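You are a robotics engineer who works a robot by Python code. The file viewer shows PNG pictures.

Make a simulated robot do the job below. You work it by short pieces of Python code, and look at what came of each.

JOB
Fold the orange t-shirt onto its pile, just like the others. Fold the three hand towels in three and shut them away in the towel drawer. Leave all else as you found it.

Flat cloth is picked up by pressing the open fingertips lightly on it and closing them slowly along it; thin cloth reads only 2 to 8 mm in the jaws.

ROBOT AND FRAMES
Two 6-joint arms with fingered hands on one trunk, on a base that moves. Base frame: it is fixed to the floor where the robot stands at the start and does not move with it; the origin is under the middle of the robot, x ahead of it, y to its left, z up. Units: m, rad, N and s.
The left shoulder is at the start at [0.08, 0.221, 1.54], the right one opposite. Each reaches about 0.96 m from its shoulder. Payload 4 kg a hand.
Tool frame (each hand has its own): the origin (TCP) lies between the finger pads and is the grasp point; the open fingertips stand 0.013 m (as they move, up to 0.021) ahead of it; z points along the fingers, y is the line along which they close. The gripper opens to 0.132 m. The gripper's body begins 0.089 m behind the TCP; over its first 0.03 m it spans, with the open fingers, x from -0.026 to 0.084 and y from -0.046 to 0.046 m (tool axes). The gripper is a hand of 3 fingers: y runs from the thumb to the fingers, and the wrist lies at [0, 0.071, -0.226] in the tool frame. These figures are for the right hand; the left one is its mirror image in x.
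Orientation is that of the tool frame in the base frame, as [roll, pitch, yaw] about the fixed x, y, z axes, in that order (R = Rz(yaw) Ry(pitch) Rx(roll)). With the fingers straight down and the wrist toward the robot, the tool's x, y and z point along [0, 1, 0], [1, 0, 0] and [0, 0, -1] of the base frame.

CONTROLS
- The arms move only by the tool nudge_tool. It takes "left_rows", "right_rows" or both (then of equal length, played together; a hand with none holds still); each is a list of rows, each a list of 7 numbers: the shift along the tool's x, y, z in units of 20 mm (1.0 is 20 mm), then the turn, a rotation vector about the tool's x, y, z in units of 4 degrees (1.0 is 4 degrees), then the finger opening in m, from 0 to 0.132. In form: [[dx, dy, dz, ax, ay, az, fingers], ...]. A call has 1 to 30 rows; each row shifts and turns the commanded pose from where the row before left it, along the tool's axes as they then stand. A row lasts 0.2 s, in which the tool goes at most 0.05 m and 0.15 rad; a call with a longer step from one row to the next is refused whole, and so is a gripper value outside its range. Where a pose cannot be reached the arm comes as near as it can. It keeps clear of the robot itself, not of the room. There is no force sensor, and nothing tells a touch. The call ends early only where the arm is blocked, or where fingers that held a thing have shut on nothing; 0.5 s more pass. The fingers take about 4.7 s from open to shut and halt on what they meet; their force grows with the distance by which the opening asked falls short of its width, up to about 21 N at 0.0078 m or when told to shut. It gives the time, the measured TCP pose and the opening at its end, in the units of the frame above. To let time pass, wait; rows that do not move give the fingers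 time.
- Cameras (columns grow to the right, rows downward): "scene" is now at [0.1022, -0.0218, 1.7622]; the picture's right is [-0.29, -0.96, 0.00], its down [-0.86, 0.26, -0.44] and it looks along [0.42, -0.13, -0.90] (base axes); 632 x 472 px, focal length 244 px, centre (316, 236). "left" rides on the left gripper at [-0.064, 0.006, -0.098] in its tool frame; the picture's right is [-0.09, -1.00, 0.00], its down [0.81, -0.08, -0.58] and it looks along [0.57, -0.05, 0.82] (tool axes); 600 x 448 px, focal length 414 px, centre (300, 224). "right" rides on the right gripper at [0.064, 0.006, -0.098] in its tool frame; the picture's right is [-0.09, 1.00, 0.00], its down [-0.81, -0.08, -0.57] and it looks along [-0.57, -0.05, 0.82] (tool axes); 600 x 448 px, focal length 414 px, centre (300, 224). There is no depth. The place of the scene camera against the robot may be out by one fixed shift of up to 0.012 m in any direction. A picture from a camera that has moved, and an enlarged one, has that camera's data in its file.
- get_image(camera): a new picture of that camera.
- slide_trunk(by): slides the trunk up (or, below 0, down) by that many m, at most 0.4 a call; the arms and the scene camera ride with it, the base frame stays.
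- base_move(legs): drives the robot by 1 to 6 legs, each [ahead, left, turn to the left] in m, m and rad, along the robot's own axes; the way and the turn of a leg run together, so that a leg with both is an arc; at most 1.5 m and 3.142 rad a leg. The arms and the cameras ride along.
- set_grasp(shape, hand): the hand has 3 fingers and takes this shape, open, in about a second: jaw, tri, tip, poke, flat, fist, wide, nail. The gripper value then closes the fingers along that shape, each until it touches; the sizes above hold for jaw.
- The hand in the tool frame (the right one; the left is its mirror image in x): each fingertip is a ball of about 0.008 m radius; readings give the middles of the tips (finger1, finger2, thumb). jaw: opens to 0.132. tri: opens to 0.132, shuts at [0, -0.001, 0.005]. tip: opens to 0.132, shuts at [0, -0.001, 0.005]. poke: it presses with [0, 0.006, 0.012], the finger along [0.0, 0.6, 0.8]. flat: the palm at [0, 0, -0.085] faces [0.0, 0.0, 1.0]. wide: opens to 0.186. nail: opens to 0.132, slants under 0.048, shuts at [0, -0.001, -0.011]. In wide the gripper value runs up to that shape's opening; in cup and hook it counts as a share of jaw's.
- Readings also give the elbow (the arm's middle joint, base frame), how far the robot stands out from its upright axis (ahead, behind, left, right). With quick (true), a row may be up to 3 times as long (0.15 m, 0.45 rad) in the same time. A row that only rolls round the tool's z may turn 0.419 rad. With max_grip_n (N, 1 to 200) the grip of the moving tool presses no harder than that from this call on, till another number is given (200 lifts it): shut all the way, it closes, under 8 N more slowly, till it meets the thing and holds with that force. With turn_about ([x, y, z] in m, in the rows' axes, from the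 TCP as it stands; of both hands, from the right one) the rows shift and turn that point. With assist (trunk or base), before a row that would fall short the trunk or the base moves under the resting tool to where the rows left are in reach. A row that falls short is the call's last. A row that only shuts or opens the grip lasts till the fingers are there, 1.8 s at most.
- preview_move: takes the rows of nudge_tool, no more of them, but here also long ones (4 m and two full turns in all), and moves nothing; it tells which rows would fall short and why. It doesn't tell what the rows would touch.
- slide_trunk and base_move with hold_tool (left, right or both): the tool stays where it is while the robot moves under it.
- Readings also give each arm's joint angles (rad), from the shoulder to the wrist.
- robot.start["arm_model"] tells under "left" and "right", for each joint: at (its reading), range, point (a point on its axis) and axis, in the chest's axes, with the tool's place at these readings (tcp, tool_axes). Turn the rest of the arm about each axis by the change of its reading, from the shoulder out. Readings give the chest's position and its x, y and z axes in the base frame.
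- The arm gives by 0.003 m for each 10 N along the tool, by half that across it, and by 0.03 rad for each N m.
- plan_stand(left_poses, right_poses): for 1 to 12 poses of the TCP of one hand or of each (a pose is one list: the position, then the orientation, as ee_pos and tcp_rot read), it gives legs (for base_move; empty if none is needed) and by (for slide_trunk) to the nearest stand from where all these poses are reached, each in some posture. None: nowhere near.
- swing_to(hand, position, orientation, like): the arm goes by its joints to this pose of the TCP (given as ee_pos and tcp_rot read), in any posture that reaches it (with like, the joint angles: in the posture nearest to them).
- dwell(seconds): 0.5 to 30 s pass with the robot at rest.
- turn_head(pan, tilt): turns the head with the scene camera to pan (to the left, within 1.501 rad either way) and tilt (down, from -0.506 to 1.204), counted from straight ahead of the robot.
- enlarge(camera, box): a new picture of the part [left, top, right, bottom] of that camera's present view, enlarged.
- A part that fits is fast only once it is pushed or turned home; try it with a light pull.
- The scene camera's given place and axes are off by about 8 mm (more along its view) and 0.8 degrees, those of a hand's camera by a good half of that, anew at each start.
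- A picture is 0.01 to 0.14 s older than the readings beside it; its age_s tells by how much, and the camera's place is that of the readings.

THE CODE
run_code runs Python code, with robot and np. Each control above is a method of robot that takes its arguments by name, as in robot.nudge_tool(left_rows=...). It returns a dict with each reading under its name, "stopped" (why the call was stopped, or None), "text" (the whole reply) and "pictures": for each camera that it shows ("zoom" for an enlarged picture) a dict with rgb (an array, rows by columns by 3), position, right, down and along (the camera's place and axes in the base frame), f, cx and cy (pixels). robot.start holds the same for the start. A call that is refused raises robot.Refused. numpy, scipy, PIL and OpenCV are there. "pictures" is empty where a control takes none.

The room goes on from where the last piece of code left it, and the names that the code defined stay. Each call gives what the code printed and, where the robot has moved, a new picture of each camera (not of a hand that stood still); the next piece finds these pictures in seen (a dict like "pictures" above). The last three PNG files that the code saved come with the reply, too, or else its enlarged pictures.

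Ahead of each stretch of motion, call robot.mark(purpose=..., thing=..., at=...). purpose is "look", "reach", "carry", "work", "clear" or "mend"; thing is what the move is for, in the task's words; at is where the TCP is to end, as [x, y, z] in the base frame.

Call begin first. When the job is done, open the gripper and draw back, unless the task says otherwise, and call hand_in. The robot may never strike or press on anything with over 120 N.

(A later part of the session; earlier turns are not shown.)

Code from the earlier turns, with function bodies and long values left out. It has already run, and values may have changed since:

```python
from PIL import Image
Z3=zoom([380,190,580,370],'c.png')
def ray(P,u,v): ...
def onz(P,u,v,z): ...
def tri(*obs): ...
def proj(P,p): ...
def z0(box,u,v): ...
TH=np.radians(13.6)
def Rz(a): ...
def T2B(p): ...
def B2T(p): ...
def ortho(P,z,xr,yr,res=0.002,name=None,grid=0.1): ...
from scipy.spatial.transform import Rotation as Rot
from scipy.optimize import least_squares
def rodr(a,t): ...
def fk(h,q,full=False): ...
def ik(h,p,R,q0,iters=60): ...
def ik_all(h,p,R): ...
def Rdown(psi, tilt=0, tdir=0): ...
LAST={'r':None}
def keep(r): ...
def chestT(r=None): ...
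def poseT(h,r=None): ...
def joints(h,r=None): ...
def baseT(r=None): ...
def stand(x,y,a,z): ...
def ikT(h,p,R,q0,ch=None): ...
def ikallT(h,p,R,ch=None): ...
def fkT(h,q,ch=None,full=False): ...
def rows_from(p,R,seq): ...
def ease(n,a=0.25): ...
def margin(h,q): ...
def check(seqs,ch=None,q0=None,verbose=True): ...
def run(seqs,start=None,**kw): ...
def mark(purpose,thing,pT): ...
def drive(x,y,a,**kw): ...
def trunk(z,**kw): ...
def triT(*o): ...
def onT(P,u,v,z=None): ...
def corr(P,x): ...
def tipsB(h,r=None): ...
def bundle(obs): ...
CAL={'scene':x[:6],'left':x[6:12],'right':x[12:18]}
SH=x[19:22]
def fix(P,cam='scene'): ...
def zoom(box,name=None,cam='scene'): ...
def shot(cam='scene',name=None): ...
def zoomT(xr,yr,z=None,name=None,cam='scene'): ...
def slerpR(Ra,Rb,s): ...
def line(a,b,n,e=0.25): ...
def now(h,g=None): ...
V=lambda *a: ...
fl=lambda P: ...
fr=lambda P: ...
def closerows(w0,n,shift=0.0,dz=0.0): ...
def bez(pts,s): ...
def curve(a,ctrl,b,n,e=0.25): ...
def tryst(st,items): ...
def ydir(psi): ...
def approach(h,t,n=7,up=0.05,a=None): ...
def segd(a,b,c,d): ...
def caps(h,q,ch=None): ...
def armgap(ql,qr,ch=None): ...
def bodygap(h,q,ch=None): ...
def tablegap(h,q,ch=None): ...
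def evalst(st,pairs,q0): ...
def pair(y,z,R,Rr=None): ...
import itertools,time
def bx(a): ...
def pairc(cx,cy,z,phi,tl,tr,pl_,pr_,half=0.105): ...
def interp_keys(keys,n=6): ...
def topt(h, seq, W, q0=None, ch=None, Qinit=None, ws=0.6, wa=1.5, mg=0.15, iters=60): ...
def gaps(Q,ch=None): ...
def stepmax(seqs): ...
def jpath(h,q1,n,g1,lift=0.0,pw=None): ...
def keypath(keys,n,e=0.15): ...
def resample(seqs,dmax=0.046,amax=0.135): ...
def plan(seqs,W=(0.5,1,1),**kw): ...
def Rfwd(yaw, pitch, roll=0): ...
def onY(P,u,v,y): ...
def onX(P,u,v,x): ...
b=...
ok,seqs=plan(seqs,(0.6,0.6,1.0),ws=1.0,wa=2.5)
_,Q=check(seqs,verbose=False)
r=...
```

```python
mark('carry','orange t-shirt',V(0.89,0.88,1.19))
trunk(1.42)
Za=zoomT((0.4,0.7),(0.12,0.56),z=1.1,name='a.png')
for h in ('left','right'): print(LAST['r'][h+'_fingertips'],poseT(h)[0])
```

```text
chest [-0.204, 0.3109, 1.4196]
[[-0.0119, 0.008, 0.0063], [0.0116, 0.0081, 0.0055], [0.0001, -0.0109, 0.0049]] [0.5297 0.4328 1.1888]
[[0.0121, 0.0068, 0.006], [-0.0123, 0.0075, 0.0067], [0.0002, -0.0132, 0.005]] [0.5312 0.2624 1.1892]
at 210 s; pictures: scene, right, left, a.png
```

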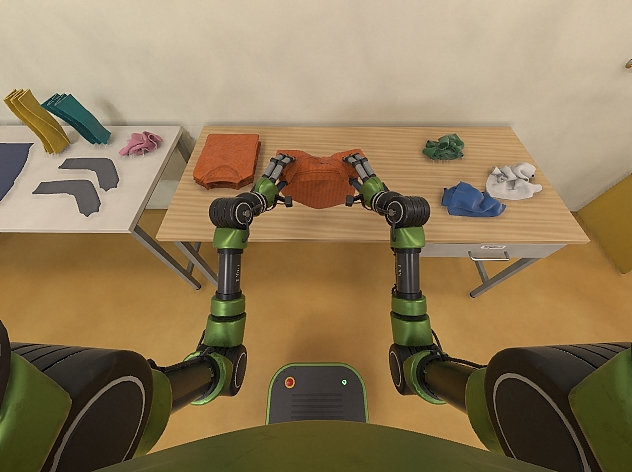

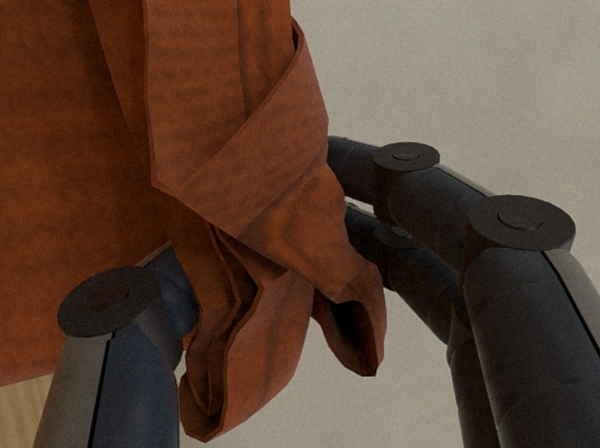

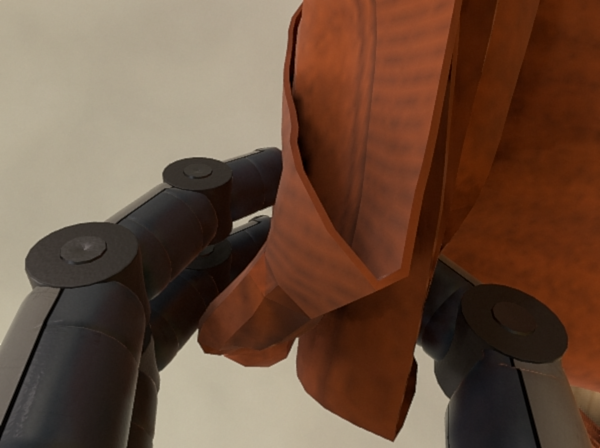

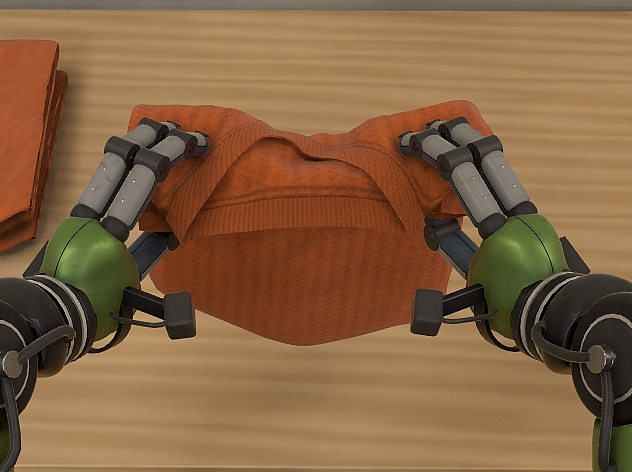

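```python
for x_ in (0.48,0.52,0.56): print(onX(Za,300,346,x_))
stP=(0.25,0.793,0.6,1.42); ch=stand(*stP)
def layp(keys,n,cy,half):
    K=keypath(keys,n); return {h:[(V(k[0]+s*0.005,cy+s*half,k[1]),Rfwd(-s*k[3],k[2]*100),0) for k in K] for h,s in (('left',1),('right',-1))}
keysP=[(0.91,1.19,0.0,28),(1.05,1.185,-0.1,18),(1.135,1.15,-0.2,14),(1.05,1.065,-0.2,14),(0.94,0.965,-0.2,14),(0.865,0.905,-0.2,14)]
sq=layp(keysP,24,0.791,0.088); Q={}
for h in sq:
    o,Q[h],dev,pe=topt(h,sq[h],V(0.5,1.2,1.0),joints(h),ch,mg=0.05); print(h,pe,np.abs(dev).max(0).round(0),dev[[8,16,-1]].round(0).tolist(),Q[h][[8,16,-1]].round(2).tolist())
print(gaps(Q,ch))
```

```text
[0.48   0.3506 1.033 ]
[0.52   0.3503 0.9837]
[0.56   0.3501 0.9343]
left 6.414892953023503e-05 [17.  9.  6.] [[-13.0, -8.0, -5.0], [-16.0, -9.0, -5.0], [-15.0, -8.0, -4.0]] [[-0.08, 0.61, 1.42, -2.81, 1.24, 2.89], [-0.11, 0.28, 1.51, -2.81, 1.03, 2.85], [-0.15, -0.1, 1.63, -2.81, 0.79, 2.82]]
right 5.5901301576994936e-05 [16.  9.  6.] [[-13.0, 8.0, 5.0], [-16.0, 9.0, 5.0], [-15.0, 8.0, 4.0]] [[-0.05, 0.57, 1.49, -2.81, 1.28, 2.89], [-0.07, 0.24, 1.57, -2.81, 1.06, 2.85], [-0.12, -0.14, 1.67, -2.81, 0.81, 2.82]]
{'arm': 0.073, 'body': 0.029, 'table': 0.074}
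at 210 s; pictures: none, as the robot has not moved
```

```python
Zp=zoomT((0.74,1.18),(0.62,0.98),z=0.85)
print('pile before', )
Image.fromarray(ortho(Zp,0.855,(0.7,1.2),(0.58,1.0),0.001,grid=0.05)).save('b.png')
r=drive(*stP[:3]); print(poseT('left')[0],poseT('right')[0])
Za=zoomT((0.7,1.25),(0.55,1.05),z=0.9,name='a.png')
```

```text
pile before
base [0.248  0.8043 1.6407] [0.68, 0.29, 0.3, 0.3]
[0.9025 0.8919 1.1899] [0.9064 0.7214 1.1906]
at 214 s; pictures: scene, right, left, b.png, a.png
```

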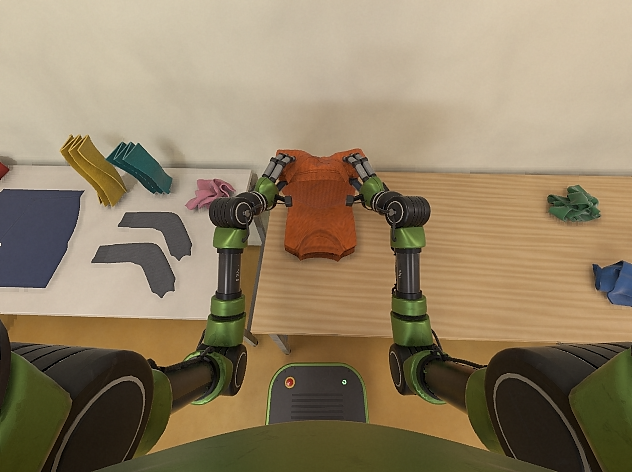

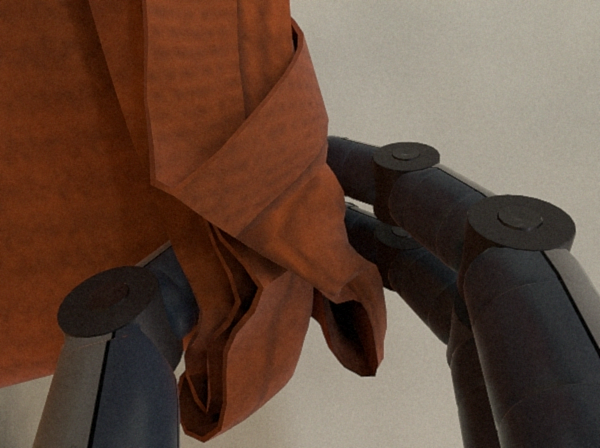

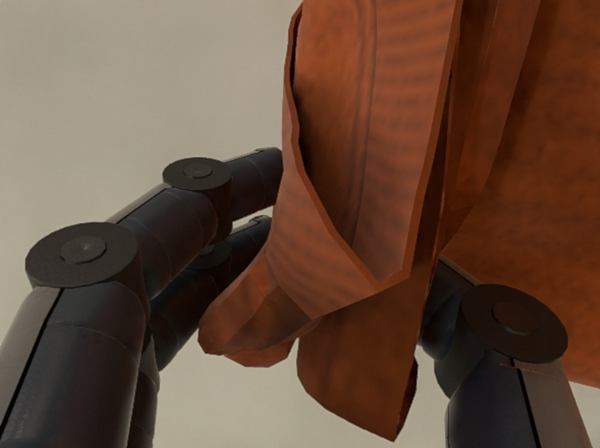

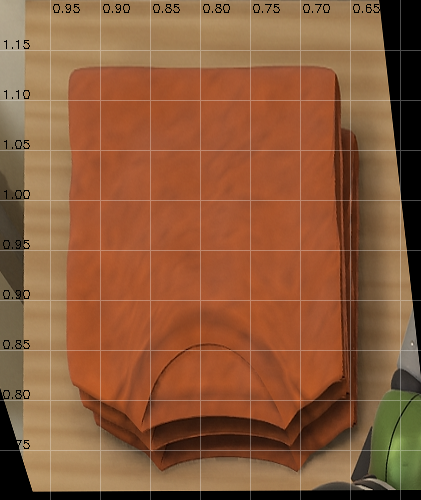

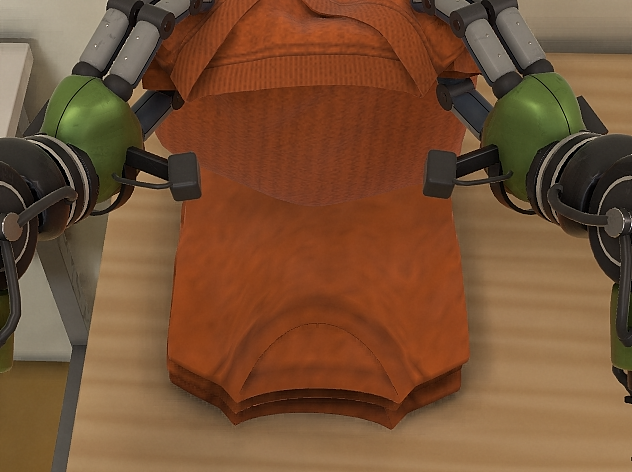

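```python
print(onT(Za,241,402,0.845),onT(Za,399,402,0.845),onT(Za,168,358,0.838),onT(Za,469,360,0.838))
keysP=[(0.905,1.19,0.0,28),(1.05,1.185,-0.15,18),(1.135,1.14,-0.3,14),(1.10,1.08,-0.33,14),(1.0,0.99,-0.36,14),(0.885,0.912,-0.38,14)]
sq=layp(keysP,24,0.792,0.088)
ok,seqs=plan(sq,(0.5,1.2,1.0),mg=0.07)
if ok:
    mark('carry','orange t-shirt',V(0.865,0.88,0.9)); r=run(seqs)
    Za=zoomT((0.7,1.22),(0.58,1.02),z=0.87,name='a.png'); _=ortho(Za,0.875,(0.7,1.22),(0.58,1.0),0.001,'b.png',grid=0.05)
    print(poseT('left')[1][:,2],poseT('right')[1][:,2])
```

```text
[0.7849 0.8665 0.845 ] [0.7883 0.7255 0.845 ] [0.8331 0.9371 0.838 ] [0.8376 0.6591 0.838 ]
left pe 0.0001 maxdev [18. 13.  9.] enddev [-15.6 -12.7  -8.6]
right pe 0.0001 maxdev [18. 12.  9.] enddev [-15.1  12.1   8.7]
left n 24 ikerr 0.0000 maxstep 0.12 margins [1.74 1.23 0.52 0.07 0.61 0.09] min|j6| 1.25
right n 24 ikerr 0.0000 maxstep 0.11 margins [1.82 1.17 0.44 0.07 0.56 0.09] min|j6| 1.29
{'arm': 0.08, 'body': 0.064, 'table': 0.119} step [0.0378 0.062 ]
left at [0.8902 0.8798 0.9122] err mm [ 0.2 -0.2  0.2] rot 0.002 w 0.0 t 219.6
right at [0.8801 0.7043 0.912 ] err mm [0.1 0.3 0. ] rot 0.001 w 0.0 t 219.6
[ 0.839  -0.4118 -0.3558] [ 0.8397  0.4018 -0.3653]
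at 220 s; pictures: scene, right, left, a.png, b.png
```

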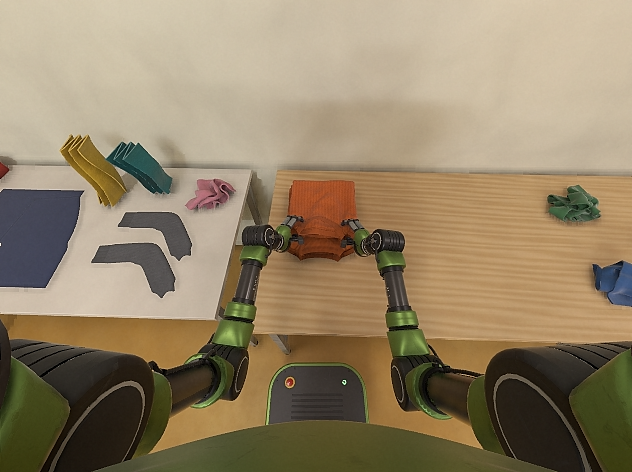

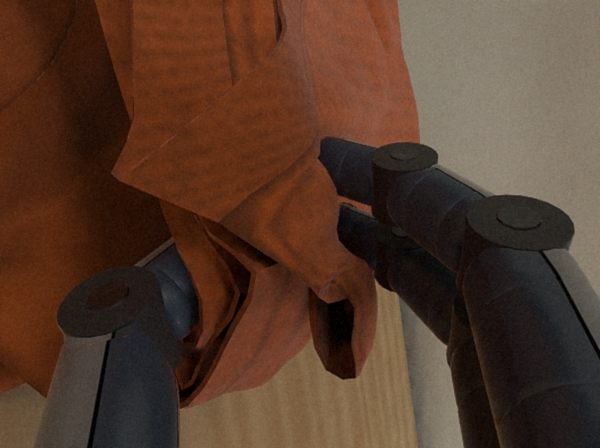

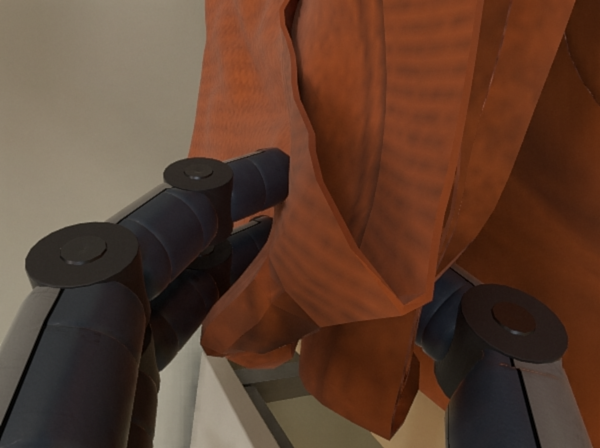

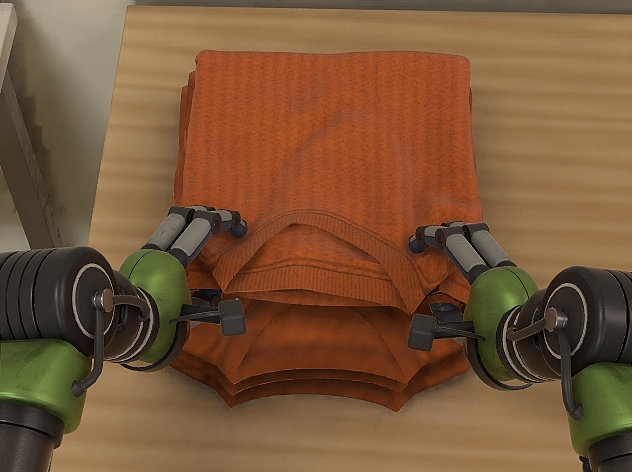

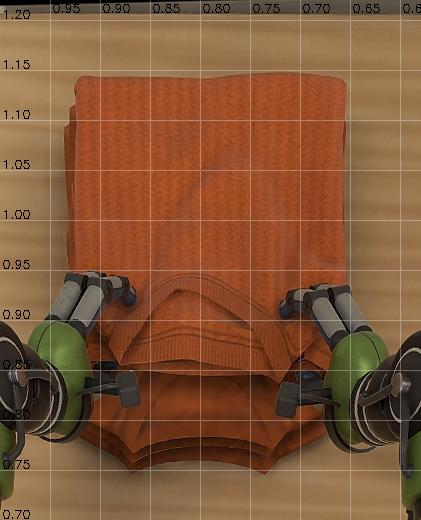

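```python
seqs={}
for h,s in (('left',1),('right',-1)):
    a=now(h,0); b=(a[0]+V(-0.018,0.006,-0.022),a[1],0.0); c=(b[0]+V(0,0,0.014),a[1],0.034); d=(c[0]+V(-0.075,0.03*s,-0.003),a[1],0.04); e=(d[0]+V(-0.07,0.03*s,0.04),a[1],0.04)
    seqs[h]=line(a,b,3)+line((b[0],b[1],0.004),c,6,0.01)+line(c,d,6)+line(d,e,4)
ok,Q=check(seqs); print(gaps(Q))
if ok:
    mark('clear','orange t-shirt',seqs['left'][-1][0]); r=run(seqs)
    Za=zoomT((0.7,1.22),(0.58,1.02),z=0.87,name='a.png'); _=ortho(Za,0.87,(0.7,1.22),(0.58,1.0),0.001,'b.png',grid=0.05)
```

```text
left n 19 ikerr 0.0000 maxstep 0.08 margins [1.74 0.8  0.44 0.07 0.6  0.1 ] min|j6| 1.23
right n 19 ikerr 0.0000 maxstep 0.08 margins [1.73 0.74 0.4  0.06 0.6  0.09] min|j6| 1.24
{'arm': 0.084, 'body': -0.013, 'table': 0.097}
left at [0.7272 0.9457 0.9413] err mm [-0.1 -0.1  0.1] rot 0.001 w 0.04 t 224.0
right at [0.7166 0.6504 0.9409] err mm [-0.5  0.1 -0.1] rot 0.002 w 0.04 t 224.0
at 224 s; pictures: scene, right, left, a.png, b.png
```

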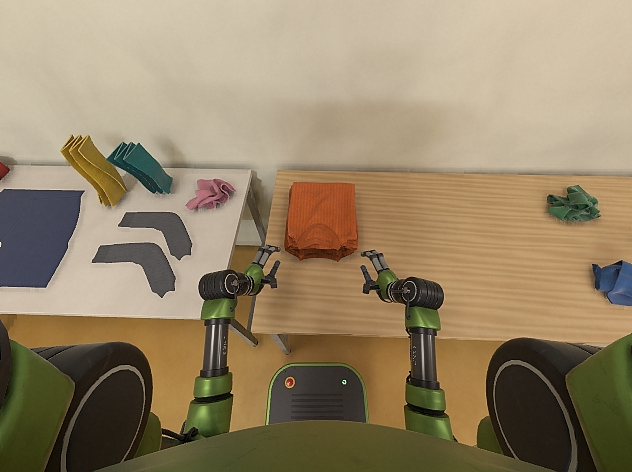

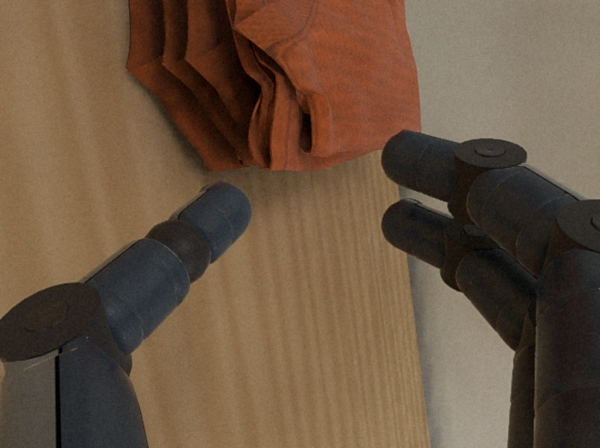

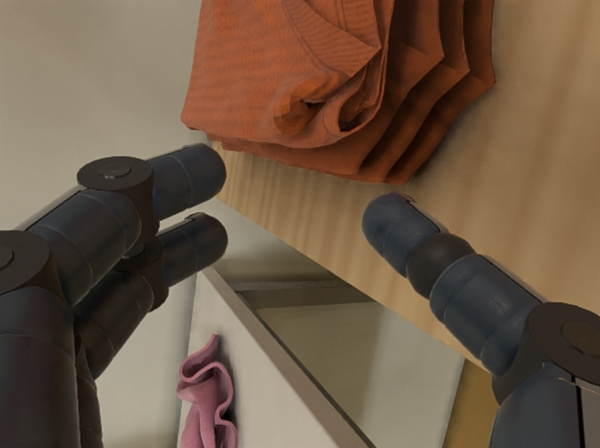

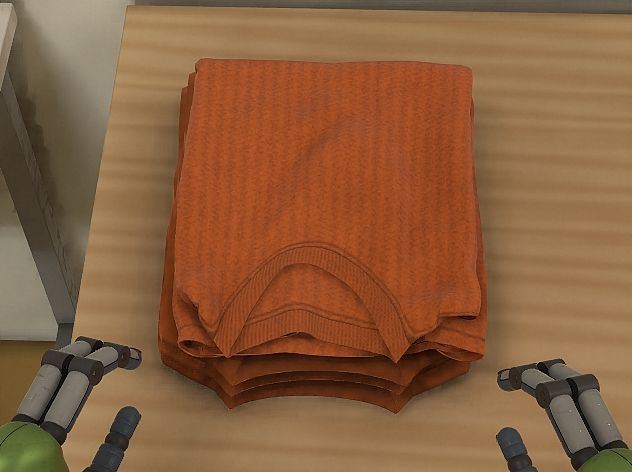

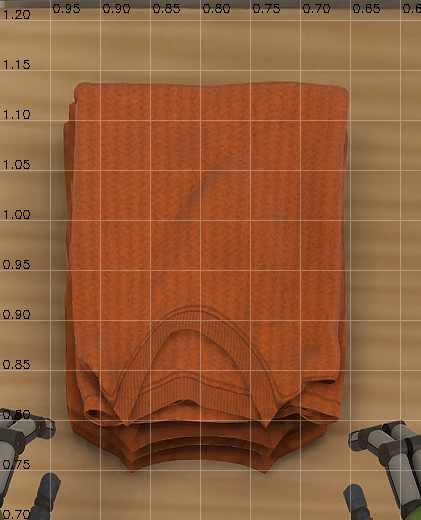

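```python
mark('reach','towel drawer',V(0.25,-0.3,0.94))
r=drive(-0.22,-0.17,0)
Zh=zoomT((0.42,0.56),(-0.72,-0.08),z=0.72,name='a.png')
Zt=zoomT((0.6,1.25),(-0.75,-0.15),z=0.82,name='b.png')
print(poseT('left')[0],poseT('right')[0])
```

```text
base [-0.2482 -0.197  -1.4533] [0.52, 0.29, 0.3, 0.31]
[ 0.2409 -0.0696  0.9413] [ 0.2157 -0.364   0.9408]
at 230 s; pictures: scene, right, left, a.png, b.png
```

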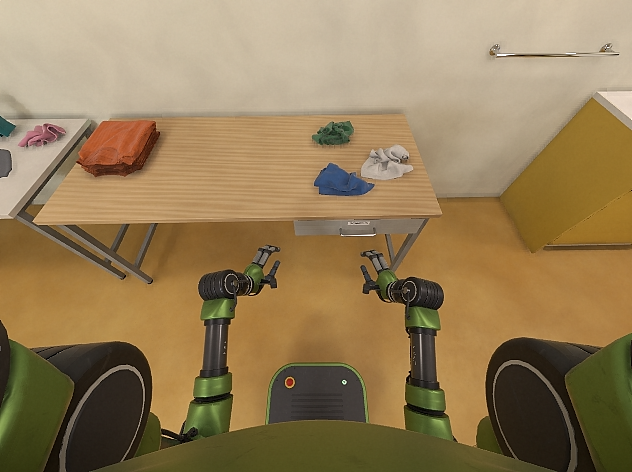

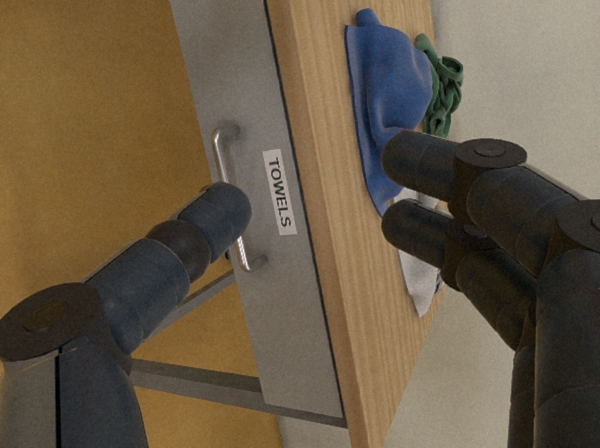

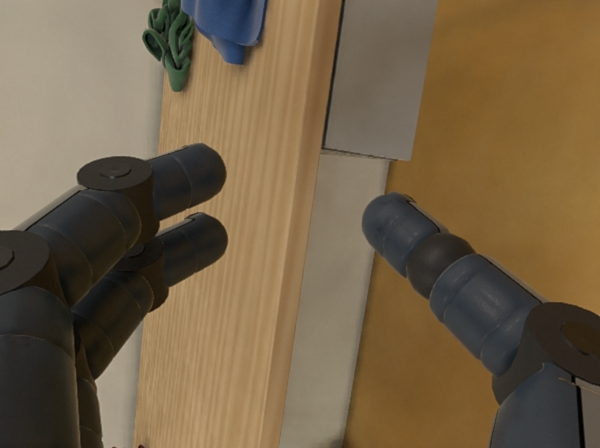

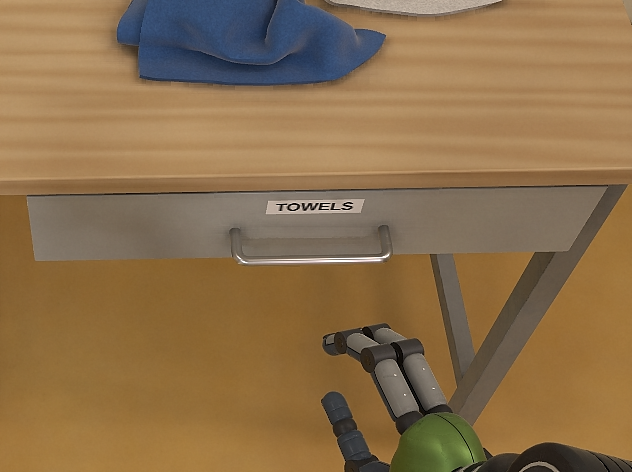

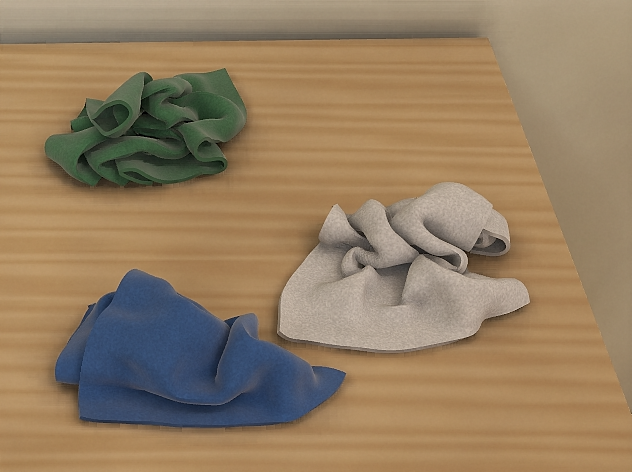

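```python
Lp=fl(seen['left']);Rp=fr(seen['right'])
Z3f=corr(Z3,CAL['scene']); Z3f['position']=Z3f['position']+SH
print('bar L',triT((Zh,240,260),(Rp,216,137)),triT((Zh,240,260),(Rp,216,137),(Z3f,169,390)))
print('bar R',triT((Zh,385,258),(Rp,246,267)))
print('post L',triT((Zh,236,232),(Rp,237,131),(Z3f,167,368)),'post R',triT((Zh,384,229),(Rp,264,261)))
print('front BL',triT((Zh,35,261),(Lp,410,160)),'TL',triT((Zh,27,196),(Lp,325,149)))
print('front BR',triT((Zh,569,251),(Rp,264,403)),'TR',triT((Zh,607,185),(Rp,342,417)))
print('label',triT((Zh,269,201),(Rp,281,149)),triT((Zh,365,199),(Rp,297,234)))
print('table edge',onT(Zh,10,183,0.801),onT(Zh,620,170,0.801))
```

```text
bar L (array([ 0.4732, -0.3317,  0.7007]), array([0.0041, 0.0041])) (array([ 0.4752, -0.331 ,  0.6981]), array([0.0033, 0.005 , 0.0018]))
bar R (array([ 0.4618, -0.4787,  0.7127]), array([0.0022, 0.0022]))
post L (array([ 0.5084, -0.3275,  0.7019]), array([0.0021, 0.0064, 0.0046])) post R (array([ 0.4985, -0.4846,  0.7119]), array([0.0033, 0.0033]))
front BL (array([ 0.4974, -0.1096,  0.6674]), array([0.0001, 0.0001])) TL (array([ 0.5062, -0.108 ,  0.7748]), array([0.0012, 0.0012]))
front BR (array([ 0.5001, -0.697 ,  0.6594]), array([0.0007, 0.0007])) TR (array([ 0.5028, -0.6968,  0.7755]), array([0.0015, 0.0015]))
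label (array([ 0.5047, -0.3579,  0.7602]), array([0.0031, 0.0031])) (array([ 0.5025, -0.4549,  0.7617]), array([0.0024, 0.0024]))
table edge [ 0.5027 -0.0946  0.801 ] [ 0.5034 -0.6991  0.801 ]
at 230 s; pictures: none, as the robot has not moved
```

```python
def q7(q): return [float(q[0]),float(q[1]),0.0,*map(float,q[2:])]
def swing(h,p,R,qg):
    q,e=ikT(h,p,R,qg); assert e<0.002,(q,e)
    r=keep(robot.swing_to(hand=h,position=[float(x) for x in T2B(p)],orientation=[float(x) for x in Rot.from_matrix(Rz(TH)@R).as_euler('xyz')],like=q7(q)))
    print(h,'swung',poseT(h)[0],joints(h),'t',r['time_s']); return r
mark('clear','towel drawer',V(0.27,0.03,1.08))
swing('left',V(0.27,0.03,1.08),Rdown(-155),V(0,0.2,1.8,-0.3,-1.6,-2.7))
mark('reach','towel drawer',V(0.38,-0.406,0.73))
trunk(1.30)
RH=Rfwd(0,-15)
swing('right',V(0.37,-0.406,0.735),RH,V(0,0.2,1.2,0,-0.5,0))
```

```text
left swung [0.2706 0.03   1.0806] [-0.038  0.232  2.234 -0.321 -1.815 -2.826] t 236.7
chest [-0.1922, -0.2472, 1.2998]
right swung [ 0.3696 -0.4057  0.7355] [-0.059 -0.096  1.6   -0.024 -0.892  0.047] t 242.7
at 243 s; pictures: scene, right, left
```

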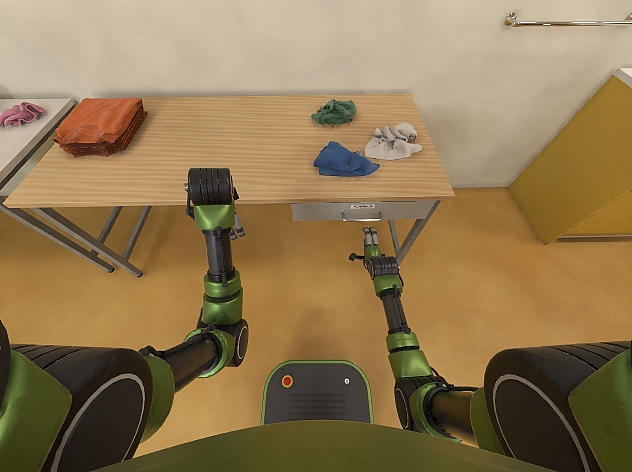

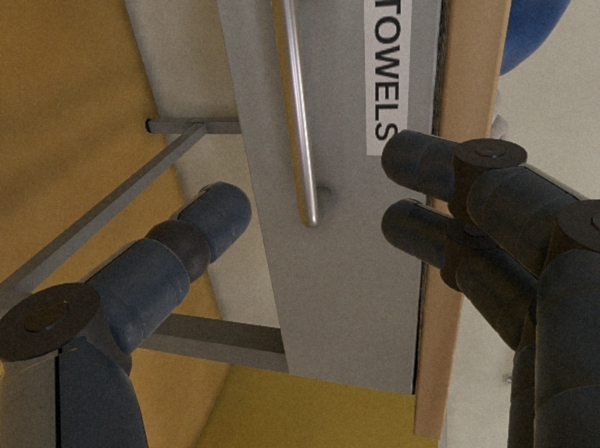

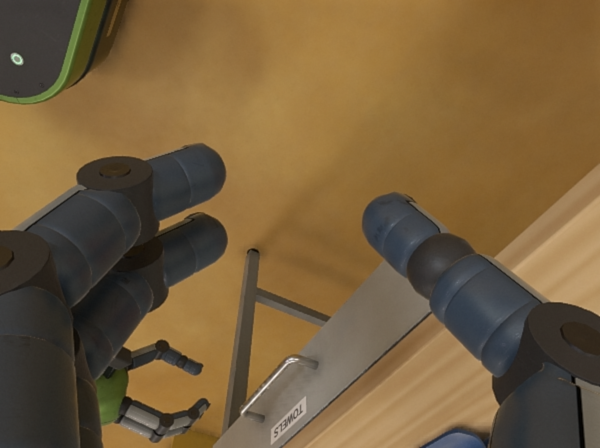

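```python
Rq=fr(seen['right']);Lq=fl(seen['left'])
def fitline(obs,x0):
    def f(x):
        o_=[]
        for P,u,v in obs:
            o,d=ray(P,u,v); o=B2T(o); d=B2T(d); n=np.cross(d,[0,1,0]); n/=np.linalg.norm(n); w=V(x[0],0,x[1])-o; o_.append(w@n/(0.001+0.004*np.hypot(w[0],w[2])))
        return o_
    s=least_squares(f,x0); return s.x,np.round(s.fun,1)
bar,res=fitline([(Rq,284,5),(Rq,297,110),(Rq,308,200),(Rp,218,150),(Rp,242,255),(Zh,260,261),(Zh,370,260),(Lq,282,366),(Lq,250,400)],[0.466,0.707]); print(bar,res)
print('label',triT((Rq,397,156),(Rp,297,234),(Zh,365,199)),'BR',triT((Rq,288,372),(Rp,264,403),(Zh,569,251)))
t=(V(bar[0]+0.006,-0.406,bar[1]-0.001),RH,0.04)
seqs={'right':line(now('right',0.04),t,6)}
ok,_=check(seqs)
if ok:
    mark('reach','towel drawer',t[0]); r=run(seqs)
```

```text
[0.4697 0.7017] [ 0.5  0.1 -0.2 -0.7 -0.7  0.1  0.4 -0.   0.5]
label (array([ 0.5126, -0.4588,  0.7512]), array([0.0022, 0.0044, 0.0033])) BR (array([ 0.5089, -0.7035,  0.6493]), array([0.0018, 0.0031, 0.0019]))
right n 6 ikerr 0.0000 maxstep 0.11 margins [1.81 1.09 1.01 2.84 1.13 2.96] min|j6| 0.72
right at [ 0.4755 -0.4068  0.6998] err mm [-0.2 -0.8 -0.9] rot 0.003 w 0.04 t 244.6
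at 245 s; pictures: scene, right
```

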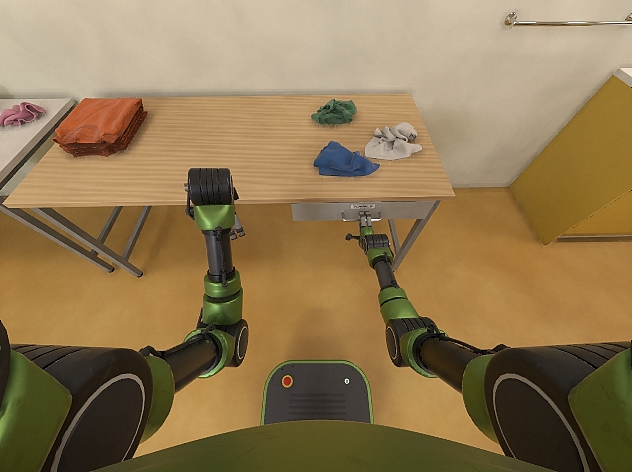

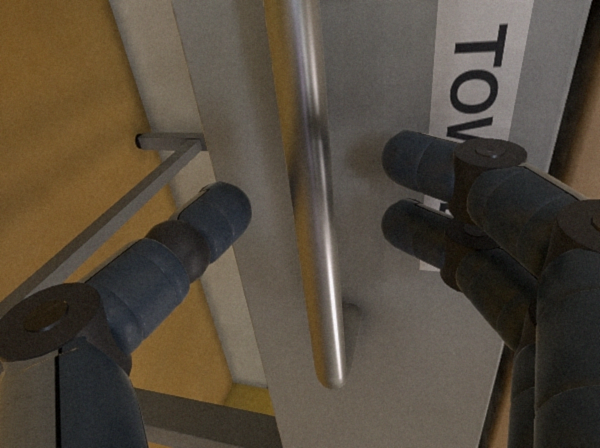

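```python
mark('work','towel drawer',V(0.256,-0.406,0.70))
r=keep(robot.nudge_tool(right_rows=[[0,0,0,0,0,0,0.0]])); print(r['right_gripper_width'],r['right_fingertips'],poseT('right')[0])
a=(t[0],RH,0.0)
seqs={'right':line(a,(a[0]+V(-0.22,0,0),RH,0.0),12)}
ok,_=check(seqs)
if ok:
    r=run(seqs); Zd=zoomT((0.2,0.6),(-0.75,-0.05),z=0.72,name='a.png')
```

```text
0.0022 [[0.0116, 0.0002, 0.0021], [-0.0124, -0.0002, 0.0016], [0.0007, -0.0061, 0.001]] [ 0.4758 -0.4068  0.6974]
right n 12 ikerr 0.0000 maxstep 0.08 margins [1.79 0.79 0.84 2.82 1.22 2.93] min|j6| 0.73
right at [ 0.2569 -0.4057  0.6993] err mm [ 1.2  0.3 -1.4] rot 0.008 w 0.0 t 250.2
at 250 s; pictures: scene, right, a.png
```

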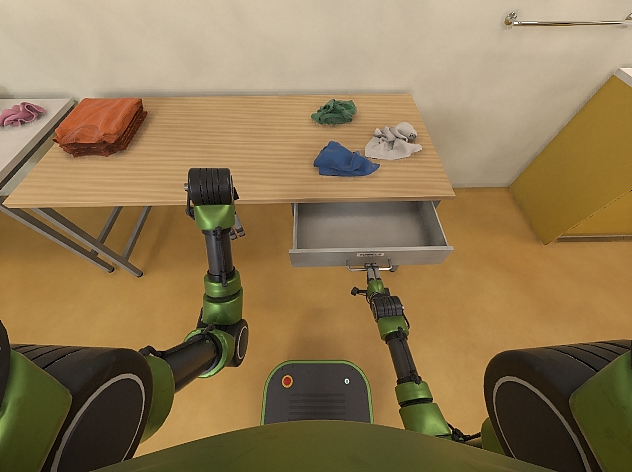

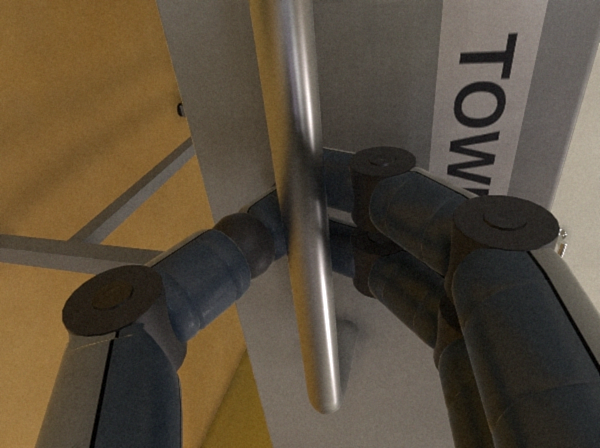

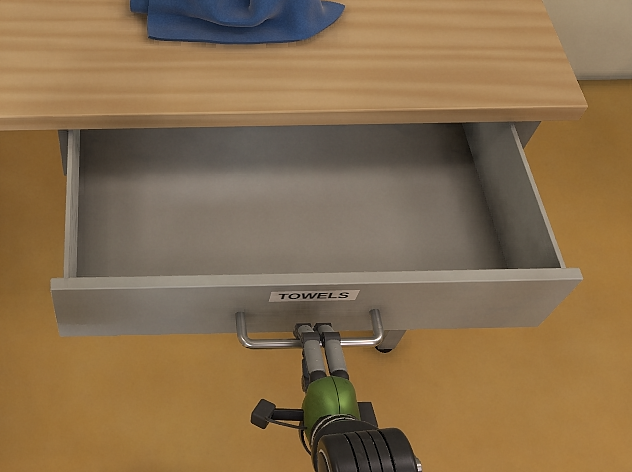

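```python
mark('work','towel drawer',V(0.146,-0.406,0.70))
a=(V(0.2557,-0.406,0.7007),RH,0.0)
seqs={'right':line(a,(a[0]+V(-0.06,0,0),RH,0.0),6,0.05)}
ok,Q=check(seqs); print(gaps(Q))
r=run(seqs); print(r['right_fingertips'])
Zd=zoomT((0.15,0.6),(-0.75,-0.05),z=0.72,name='a.png')
err=poseT('right')[0][0]-seqs['right'][-1][0][0]
if not r['stopped'] and err<0.003:
    a=seqs['right'][-1]; seqs={'right':line(a,(a[0]+V(-0.05,0,0),RH,0.0),6,0.05)}
    ok,Q=check(seqs); print(gaps(Q)); r=run(seqs); print(r['right_fingertips'])
    Zd=zoomT((0.1,0.6),(-0.75,-0.05),z=0.72,name='a.png')
```

```text
right n 6 ikerr 0.0000 maxstep 0.03 margins [1.78 0.64 0.75 2.8  1.26 2.9 ] min|j6| 0.69
{'arm': 0.312, 'body': 0.01, 'table': 0.329}
right at [ 0.1949 -0.406   0.7002] err mm [-0.8 -0.  -0.5] rot 0.004 w 0.0 t 252.1
[[0.0124, -0.001, 0.0017], [-0.0117, -0.0019, 0.0016], [-0.0003, -0.0077, 0.002]]
right n 6 ikerr 0.0000 maxstep 0.02 margins [1.75 0.52 0.69 2.77 1.32 2.85] min|j6| 0.63
{'arm': 0.312, 'body': 0.011, 'table': 0.388}
right at [ 0.146  -0.4061  0.7005] err mm [ 0.3 -0.1 -0.2] rot 0.002 w 0.0 t 253.8
[[0.0115, -0.0016, 0.0022], [-0.0117, -0.0019, 0.0016], [-0.0003, -0.0077, 0.002]]
at 254 s; pictures: scene, right, a.png
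```

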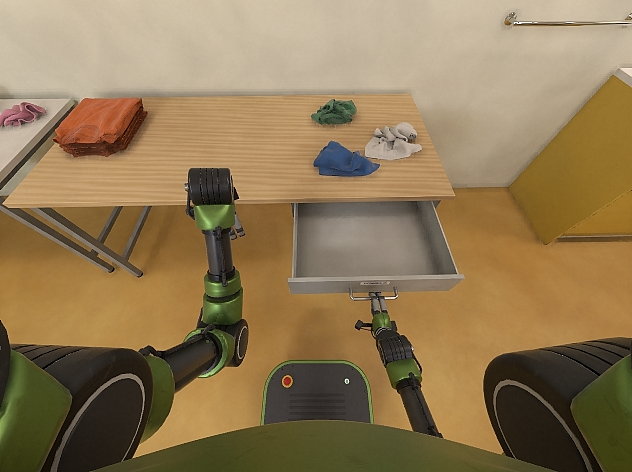

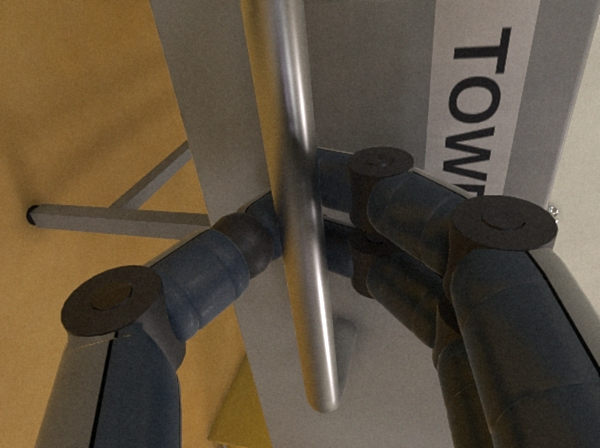

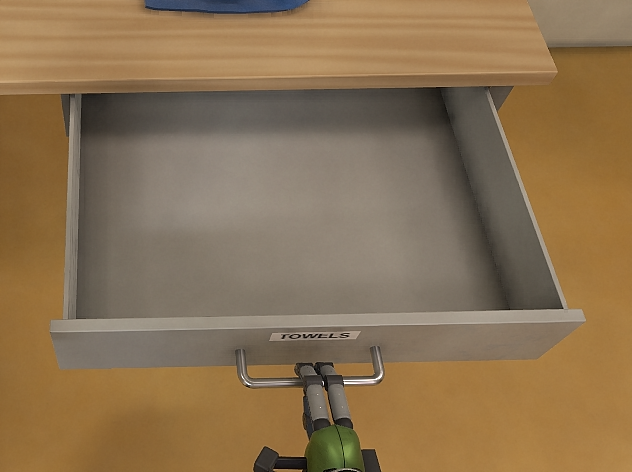

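```python
print('front top',onT(Zd,52,320,0.768),onT(Zd,582,309,0.768),'inner L',onT(Zd,76,318,0.76),onT(Zd,80,95,0.76),'inner R',onT(Zd,562,309,0.76),onT(Zd,486,88,0.76))
for z in (0.655,0.665,0.675): print(z,onT(Zd,508,309,z),onT(Zd,441,89,z))
mark('clear','towel drawer',V(0.08,-0.406,0.72))
a=now('right',0.0); b=(a[0],a[1],0.04); c=(a[0]+V(-0.05,0,0.014),a[1],0.04); d=(V(0.14,-0.40,0.92),Rfwd(0,-25),0.04)
seqs={'right':line(a,b,7,0.01)+line(b,c,3)+curve(c,[V(0.08,-0.405,0.85)],d,6)}
ok,Q=check(seqs); print(gaps(Q))
if ok:
    r=run(seqs)
    mark('reach','hand towels',V(0.85,-0.05,1.0))
    trunk(1.36)
    swing('right',V(0.25,-0.43,1.0),Rdown(155),V(0,0.2,1.8,-0.3,-1.6,-2.7))
```

```text
front top [ 0.1861 -0.1087  0.768 ] [ 0.1839 -0.6994  0.768 ] inner L [ 0.1912 -0.1346  0.76  ] [ 0.5163 -0.1339  0.76  ] inner R [ 0.1879 -0.6822  0.76  ] [ 0.5139 -0.6882  0.76  ]
0.655 [ 0.2344 -0.6793  0.655 ] [ 0.6028 -0.685   0.655 ]
0.665 [ 0.2301 -0.6738  0.665 ] [ 0.5943 -0.6794  0.665 ]
0.675 [ 0.2259 -0.6683  0.675 ] [ 0.5859 -0.6738  0.675 ]
right n 16 ikerr 0.0320 maxstep 0.24 margins [1.68 0.3  0.   2.7  0.45 2.73] min|j6| 0.59
{'arm': 0.269, 'body': 0.014, 'table': 0.429}
at 254 s; pictures: none, as the robot has not moved
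```

```python
seqs={'right':line(a,b,7,0.01)+line(b,c,3)}
ok,Q=check(seqs)
if ok:
    r=run(seqs)
    mark('reach','hand towels',V(0.85,-0.05,1.0))
    trunk(1.44)
    swing('right',V(0.25,-0.43,1.08),Rdown(155),V(0,0.2,1.8,-0.3,-1.6,-2.7))
    b=baseT(); print(b)
    def legs_to(pts):
        cur=baseT(); L=[]
        for x_,y_,a_ in pts:
            d=Rz(-np.radians(cur[2]))@V(x_-cur[0],y_-cur[1],0); t_=np.radians(a_-cur[2])
            v=np.linalg.solve(np.array([[np.sin(t_),-(1-np.cos(t_))],[1-np.cos(t_),np.sin(t_)]])/t_,d[:2]) if abs(t_)>1e-4 else d[:2]
            L.append([float(v[0]),float(v[1]),float(t_)]); cur=V(x_,y_,a_)
        return L
    def drive2(pts,**kw):
        r=keep(robot.base_move(legs=legs_to(pts),**kw)); print('base',baseT(),r['stands out']); return r
    drive2([(-0.10,0.20,0),(0.33,0.20,0)])
    print(poseT('left')[0],poseT('right')[0])
```

```text
right n 10 ikerr 0.0000 maxstep 0.05 margins [1.68 0.38 0.61 2.7  1.38 2.73] min|j6| 0.59
right at [ 0.0952 -0.4066  0.7193] err mm [-0.8 -0.5  4.8] rot 0.002 w 0.0392 t 257.8
chest [-0.1929, -0.2476, 1.44]
right swung [ 0.2503 -0.43    1.0801] [-0.077  0.168  2.246 -0.318 -1.761 -2.815] t 264.3
[-0.2482 -0.197  -1.4533]
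base [0.3368 0.2102 0.0364] [0.58, 0.29, 0.32, 0.3]
[0.8458 0.4486 1.102 ] [ 0.8349 -0.0121  1.0809]
at 270 s; pictures: scene, right, left
```

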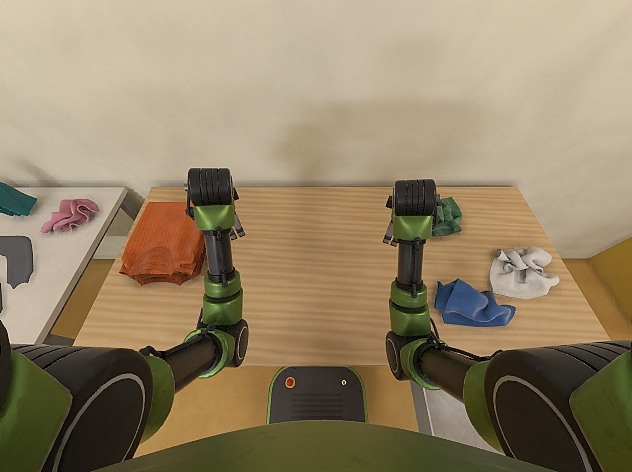

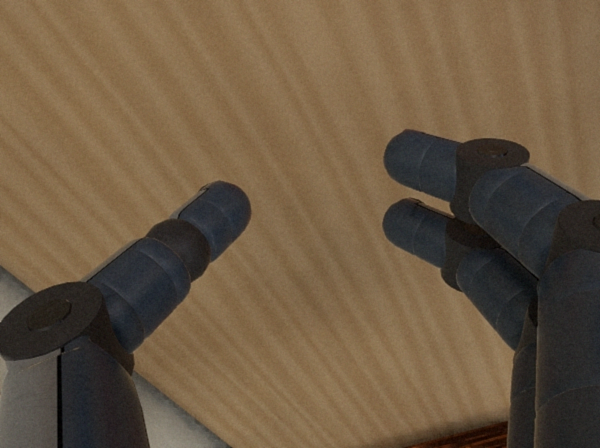

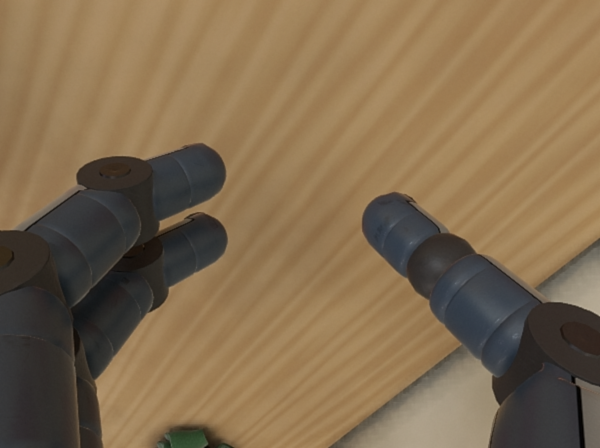

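```python
Zb1=zoomT((0.6,0.86),(-0.52,-0.17),z=0.82,name='a.png')
Zw1=zoomT((0.7,0.98),(-0.72,-0.4),z=0.82,name='b.png')
_=ortho(Zb1,0.806,(0.58,0.9),(-0.55,-0.15),0.0006,'c.png',grid=0.05)
```

```text
at 270 s; pictures: a.png, b.png, c.png
```

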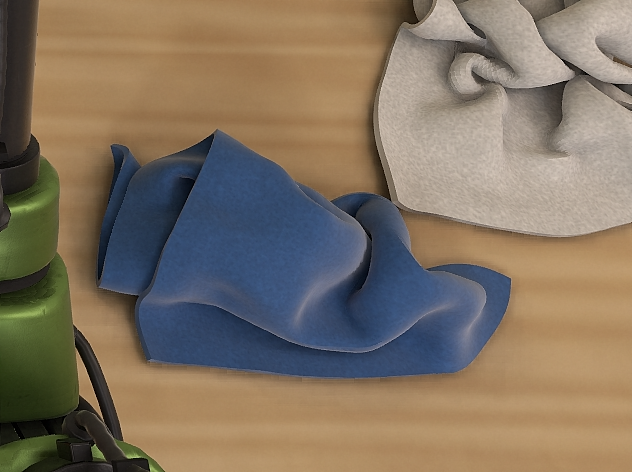

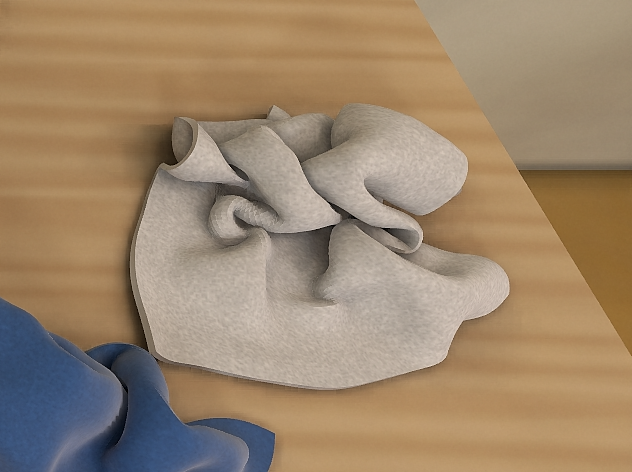

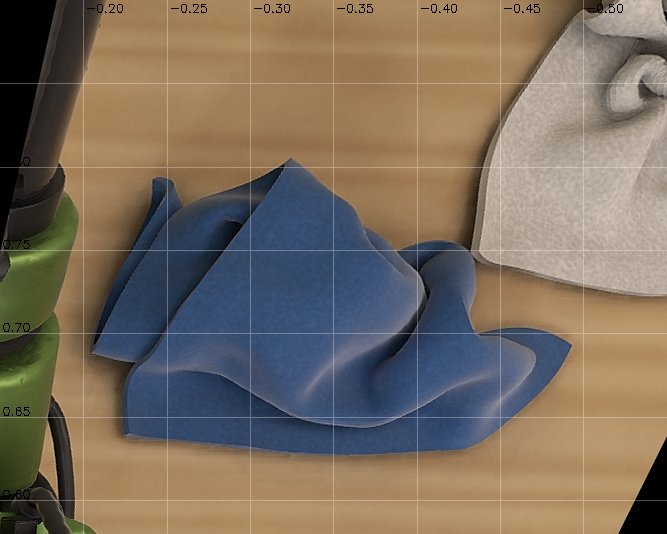

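```python
c1=V(0.640,-0.226,0.8145); c2=V(0.693,-0.492,0.8145)
qn={'left':joints('left'),'right':joints('right')}
for st in ((0.30,0.16,-40,1.36),(0.30,0.14,-30,1.36),(0.29,0.14,-50,1.36),(0.30,0.12,-40,1.33)):
  for pl_,pr_ in ((135,105),(160,90)):
    o,q=evalst(st,[{'left':(c1+V(0.02,-0.02,z),Rdown(pl_)),'right':(c2+V(-0.005,0.015,z),Rdown(pr_))} for z in (0.07,0)],qn); print(st,pl_,pr_,o.round(2).tolist(),q['left'].round(1),q['right'].round(1))
```

```text
(0.3, 0.16, -40, 1.36) 135 105 [[0.0, 0.4, 1.28, 0.03, 0.09, 0.15], [0.0, 0.47, 1.1, 0.02, 0.08, 0.08]] [-0.7  0.3  1.5 -0.4 -1.2 -2.5] [-0.   0.5  1.1 -0.5 -1.1 -2.4]
(0.3, 0.16, -40, 1.36) 160 90 [[0.0, 0.47, 1.22, -0.01, 0.09, 0.15], [0.0, 0.63, 1.02, -0.01, 0.09, 0.08]] [-0.7  0.3  1.4 -0.6 -1.4 -2.1] [-0.1  0.6  1.  -0.6 -1.2 -2.1]
(0.3, 0.14, -30, 1.36) 135 105 [[0.0, 0.37, 1.51, 0.03, 0.08, 0.15], [0.0, 0.44, 1.35, 0.02, 0.07, 0.08]] [-0.8  0.3  1.4 -0.4 -1.1 -2.6] [ 0.1  0.4  1.3 -0.4 -1.2 -2.4]
(0.3, 0.14, -30, 1.36) 160 90 [[0.0, 0.51, 1.45, -0.01, 0.08, 0.15], [0.0, 0.67, 1.29, -0.02, 0.08, 0.08]] [-0.8  0.4  1.3 -0.6 -1.3 -2.1] [ 0.1  0.4  1.3 -0.6 -1.3 -2.2]
(0.29, 0.14, -50, 1.36) 135 105 [[0.0, 0.36, 1.09, 0.03, 0.07, 0.13], [0.0, 0.44, 0.86, 0.03, 0.07, 0.08]] [-0.5  0.1  1.7 -0.4 -1.2 -2.6] [-0.3  0.7  0.9 -0.5 -1.  -2.3]
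(0.29, 0.14, -50, 1.36) 160 90 [[0.0, 0.42, 1.0, -0.01, 0.08, 0.14], [0.0, 0.58, 0.75, -0.0, 0.07, 0.08]] [-0.5  0.2  1.6 -0.6 -1.4 -2.1] [-0.3  0.7  0.7 -0.6 -1.1 -2. ]
(0.3, 0.12, -40, 1.33) 135 105 [[0.0, 0.34, 1.45, 0.04, 0.07, 0.11], [0.0, 0.4, 1.3, 0.03, 0.06, 0.08]] [-0.6  0.2  1.7 -0.4 -1.3 -2.6] [-0.1  0.5  1.3 -0.5 -1.2 -2.4]
(0.3, 0.12, -40, 1.33) 160 90 [[0.0, 0.37, 1.39, 0.0, 0.08, 0.12], [0.0, 0.53, 1.24, -0.0, 0.07, 0.08]] [-0.7  0.2  1.6 -0.6 -1.5 -2.2] [-0.1  0.5  1.2 -0.6 -1.4 -2.1]
at 270 s; pictures: none, as the robot has not moved
```

```python
def torsogap(x,y,a):
    pts=np.array([(0.06,0.17),(0.06,-0.17),(0.08,0),(-0.25,0.17),(-0.25,-0.17),(-0.1,0.19),(-0.1,-0.19)]); R=Rz(np.radians(a))[:2,:2]; P=pts@R.T+[x,y]
    dt=0.51-P[:,0]; dd=np.hypot(np.maximum(0,0.135-P[:,0]),np.maximum(0,P[:,1]+0.108)); return min(dt.min(),dd.min())
res=[]
for x_,y_,a_,z_ in itertools.product((0.12,0.18,0.24,0.3),(0.1,0.14,0.18),(-30,-45,-60),(1.32,1.38)):
    tgp=torsogap(x_,y_,a_)
    if tgp<0.05: continue
    for pl_,pr_ in ((125,115),(135,105)):
        o,q=evalst((x_,y_,a_,z_),[{'left':(c1+V(0.02,-0.02,z),Rdown(pl_)),'right':(c2+V(-0.005,0.015,z),Rdown(pr_))} for z in (0.07,0)],qn)
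        if o[:,0].max()<0.002: res.append((min(o[:,1].min()/0.15,o[:,2].min()/0.5,o[:,3].min()/0.05,o[:,4].min()/0.03),(x_,y_,a_,z_),pl_,pr_,round(tgp,2),o.min(0).round(2)))
res.sort(key=lambda x:-x[0])
for x in res[:12]: print(x)
```

```text
(np.float64(0.8993488380539885), (0.3, 0.14, -30, 1.32), 125, 115, np.float64(0.07), array([0.  , 0.16, 1.47, 0.04, 0.07, 0.08]))
(np.float64(0.8800710703445804), (0.18, 0.14, -30, 1.32), 135, 105, np.float64(0.07), array([0.  , 0.16, 0.91, 0.04, 0.13, 0.08]))
(np.float64(0.8755662389873761), (0.18, 0.14, -30, 1.38), 135, 105, np.float64(0.07), array([0.  , 0.2 , 0.64, 0.04, 0.13, 0.08]))
(np.float64(0.8584151676124208), (0.24, 0.18, -30, 1.38), 125, 115, np.float64(0.11), array([0.  , 0.13, 0.93, 0.04, 0.12, 0.08]))
(np.float64(0.8488209757915046), (0.3, 0.14, -30, 1.38), 125, 115, np.float64(0.07), array([0.  , 0.2 , 1.32, 0.04, 0.07, 0.08]))
(np.float64(0.804667493054886), (0.24, 0.14, -45, 1.32), 135, 105, np.float64(0.09), array([0.  , 0.24, 0.85, 0.04, 0.09, 0.08]))
(np.float64(0.7964300457673659), (0.24, 0.14, -45, 1.38), 135, 105, np.float64(0.09), array([0.  , 0.29, 0.54, 0.04, 0.09, 0.08]))
(np.float64(0.7225908460145163), (0.18, 0.1, -45, 1.32), 135, 105, np.float64(0.06), array([0.  , 0.11, 0.48, 0.06, 0.1 , 0.08]))
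(np.float64(0.713087512745745), (0.24, 0.14, -30, 1.38), 135, 105, np.float64(0.07), array([0.  , 0.29, 1.04, 0.04, 0.1 , 0.08]))
(np.float64(0.7070906060474804), (0.18, 0.18, -30, 1.32), 135, 105, np.float64(0.11), array([0.  , 0.21, 0.73, 0.04, 0.15, 0.08]))
(np.float64(0.7063343460880489), (0.24, 0.18, -45, 1.32), 125, 115, np.float64(0.11), array([0.  , 0.11, 0.71, 0.05, 0.11, 0.08]))
(np.float64(0.7040250155107505), (0.24, 0.14, -30, 1.32), 135, 105, np.float64(0.07), array([0.  , 0.24, 1.22, 0.04, 0.1 , 0.08]))
at 270 s; pictures: none, as the robot has not moved
```

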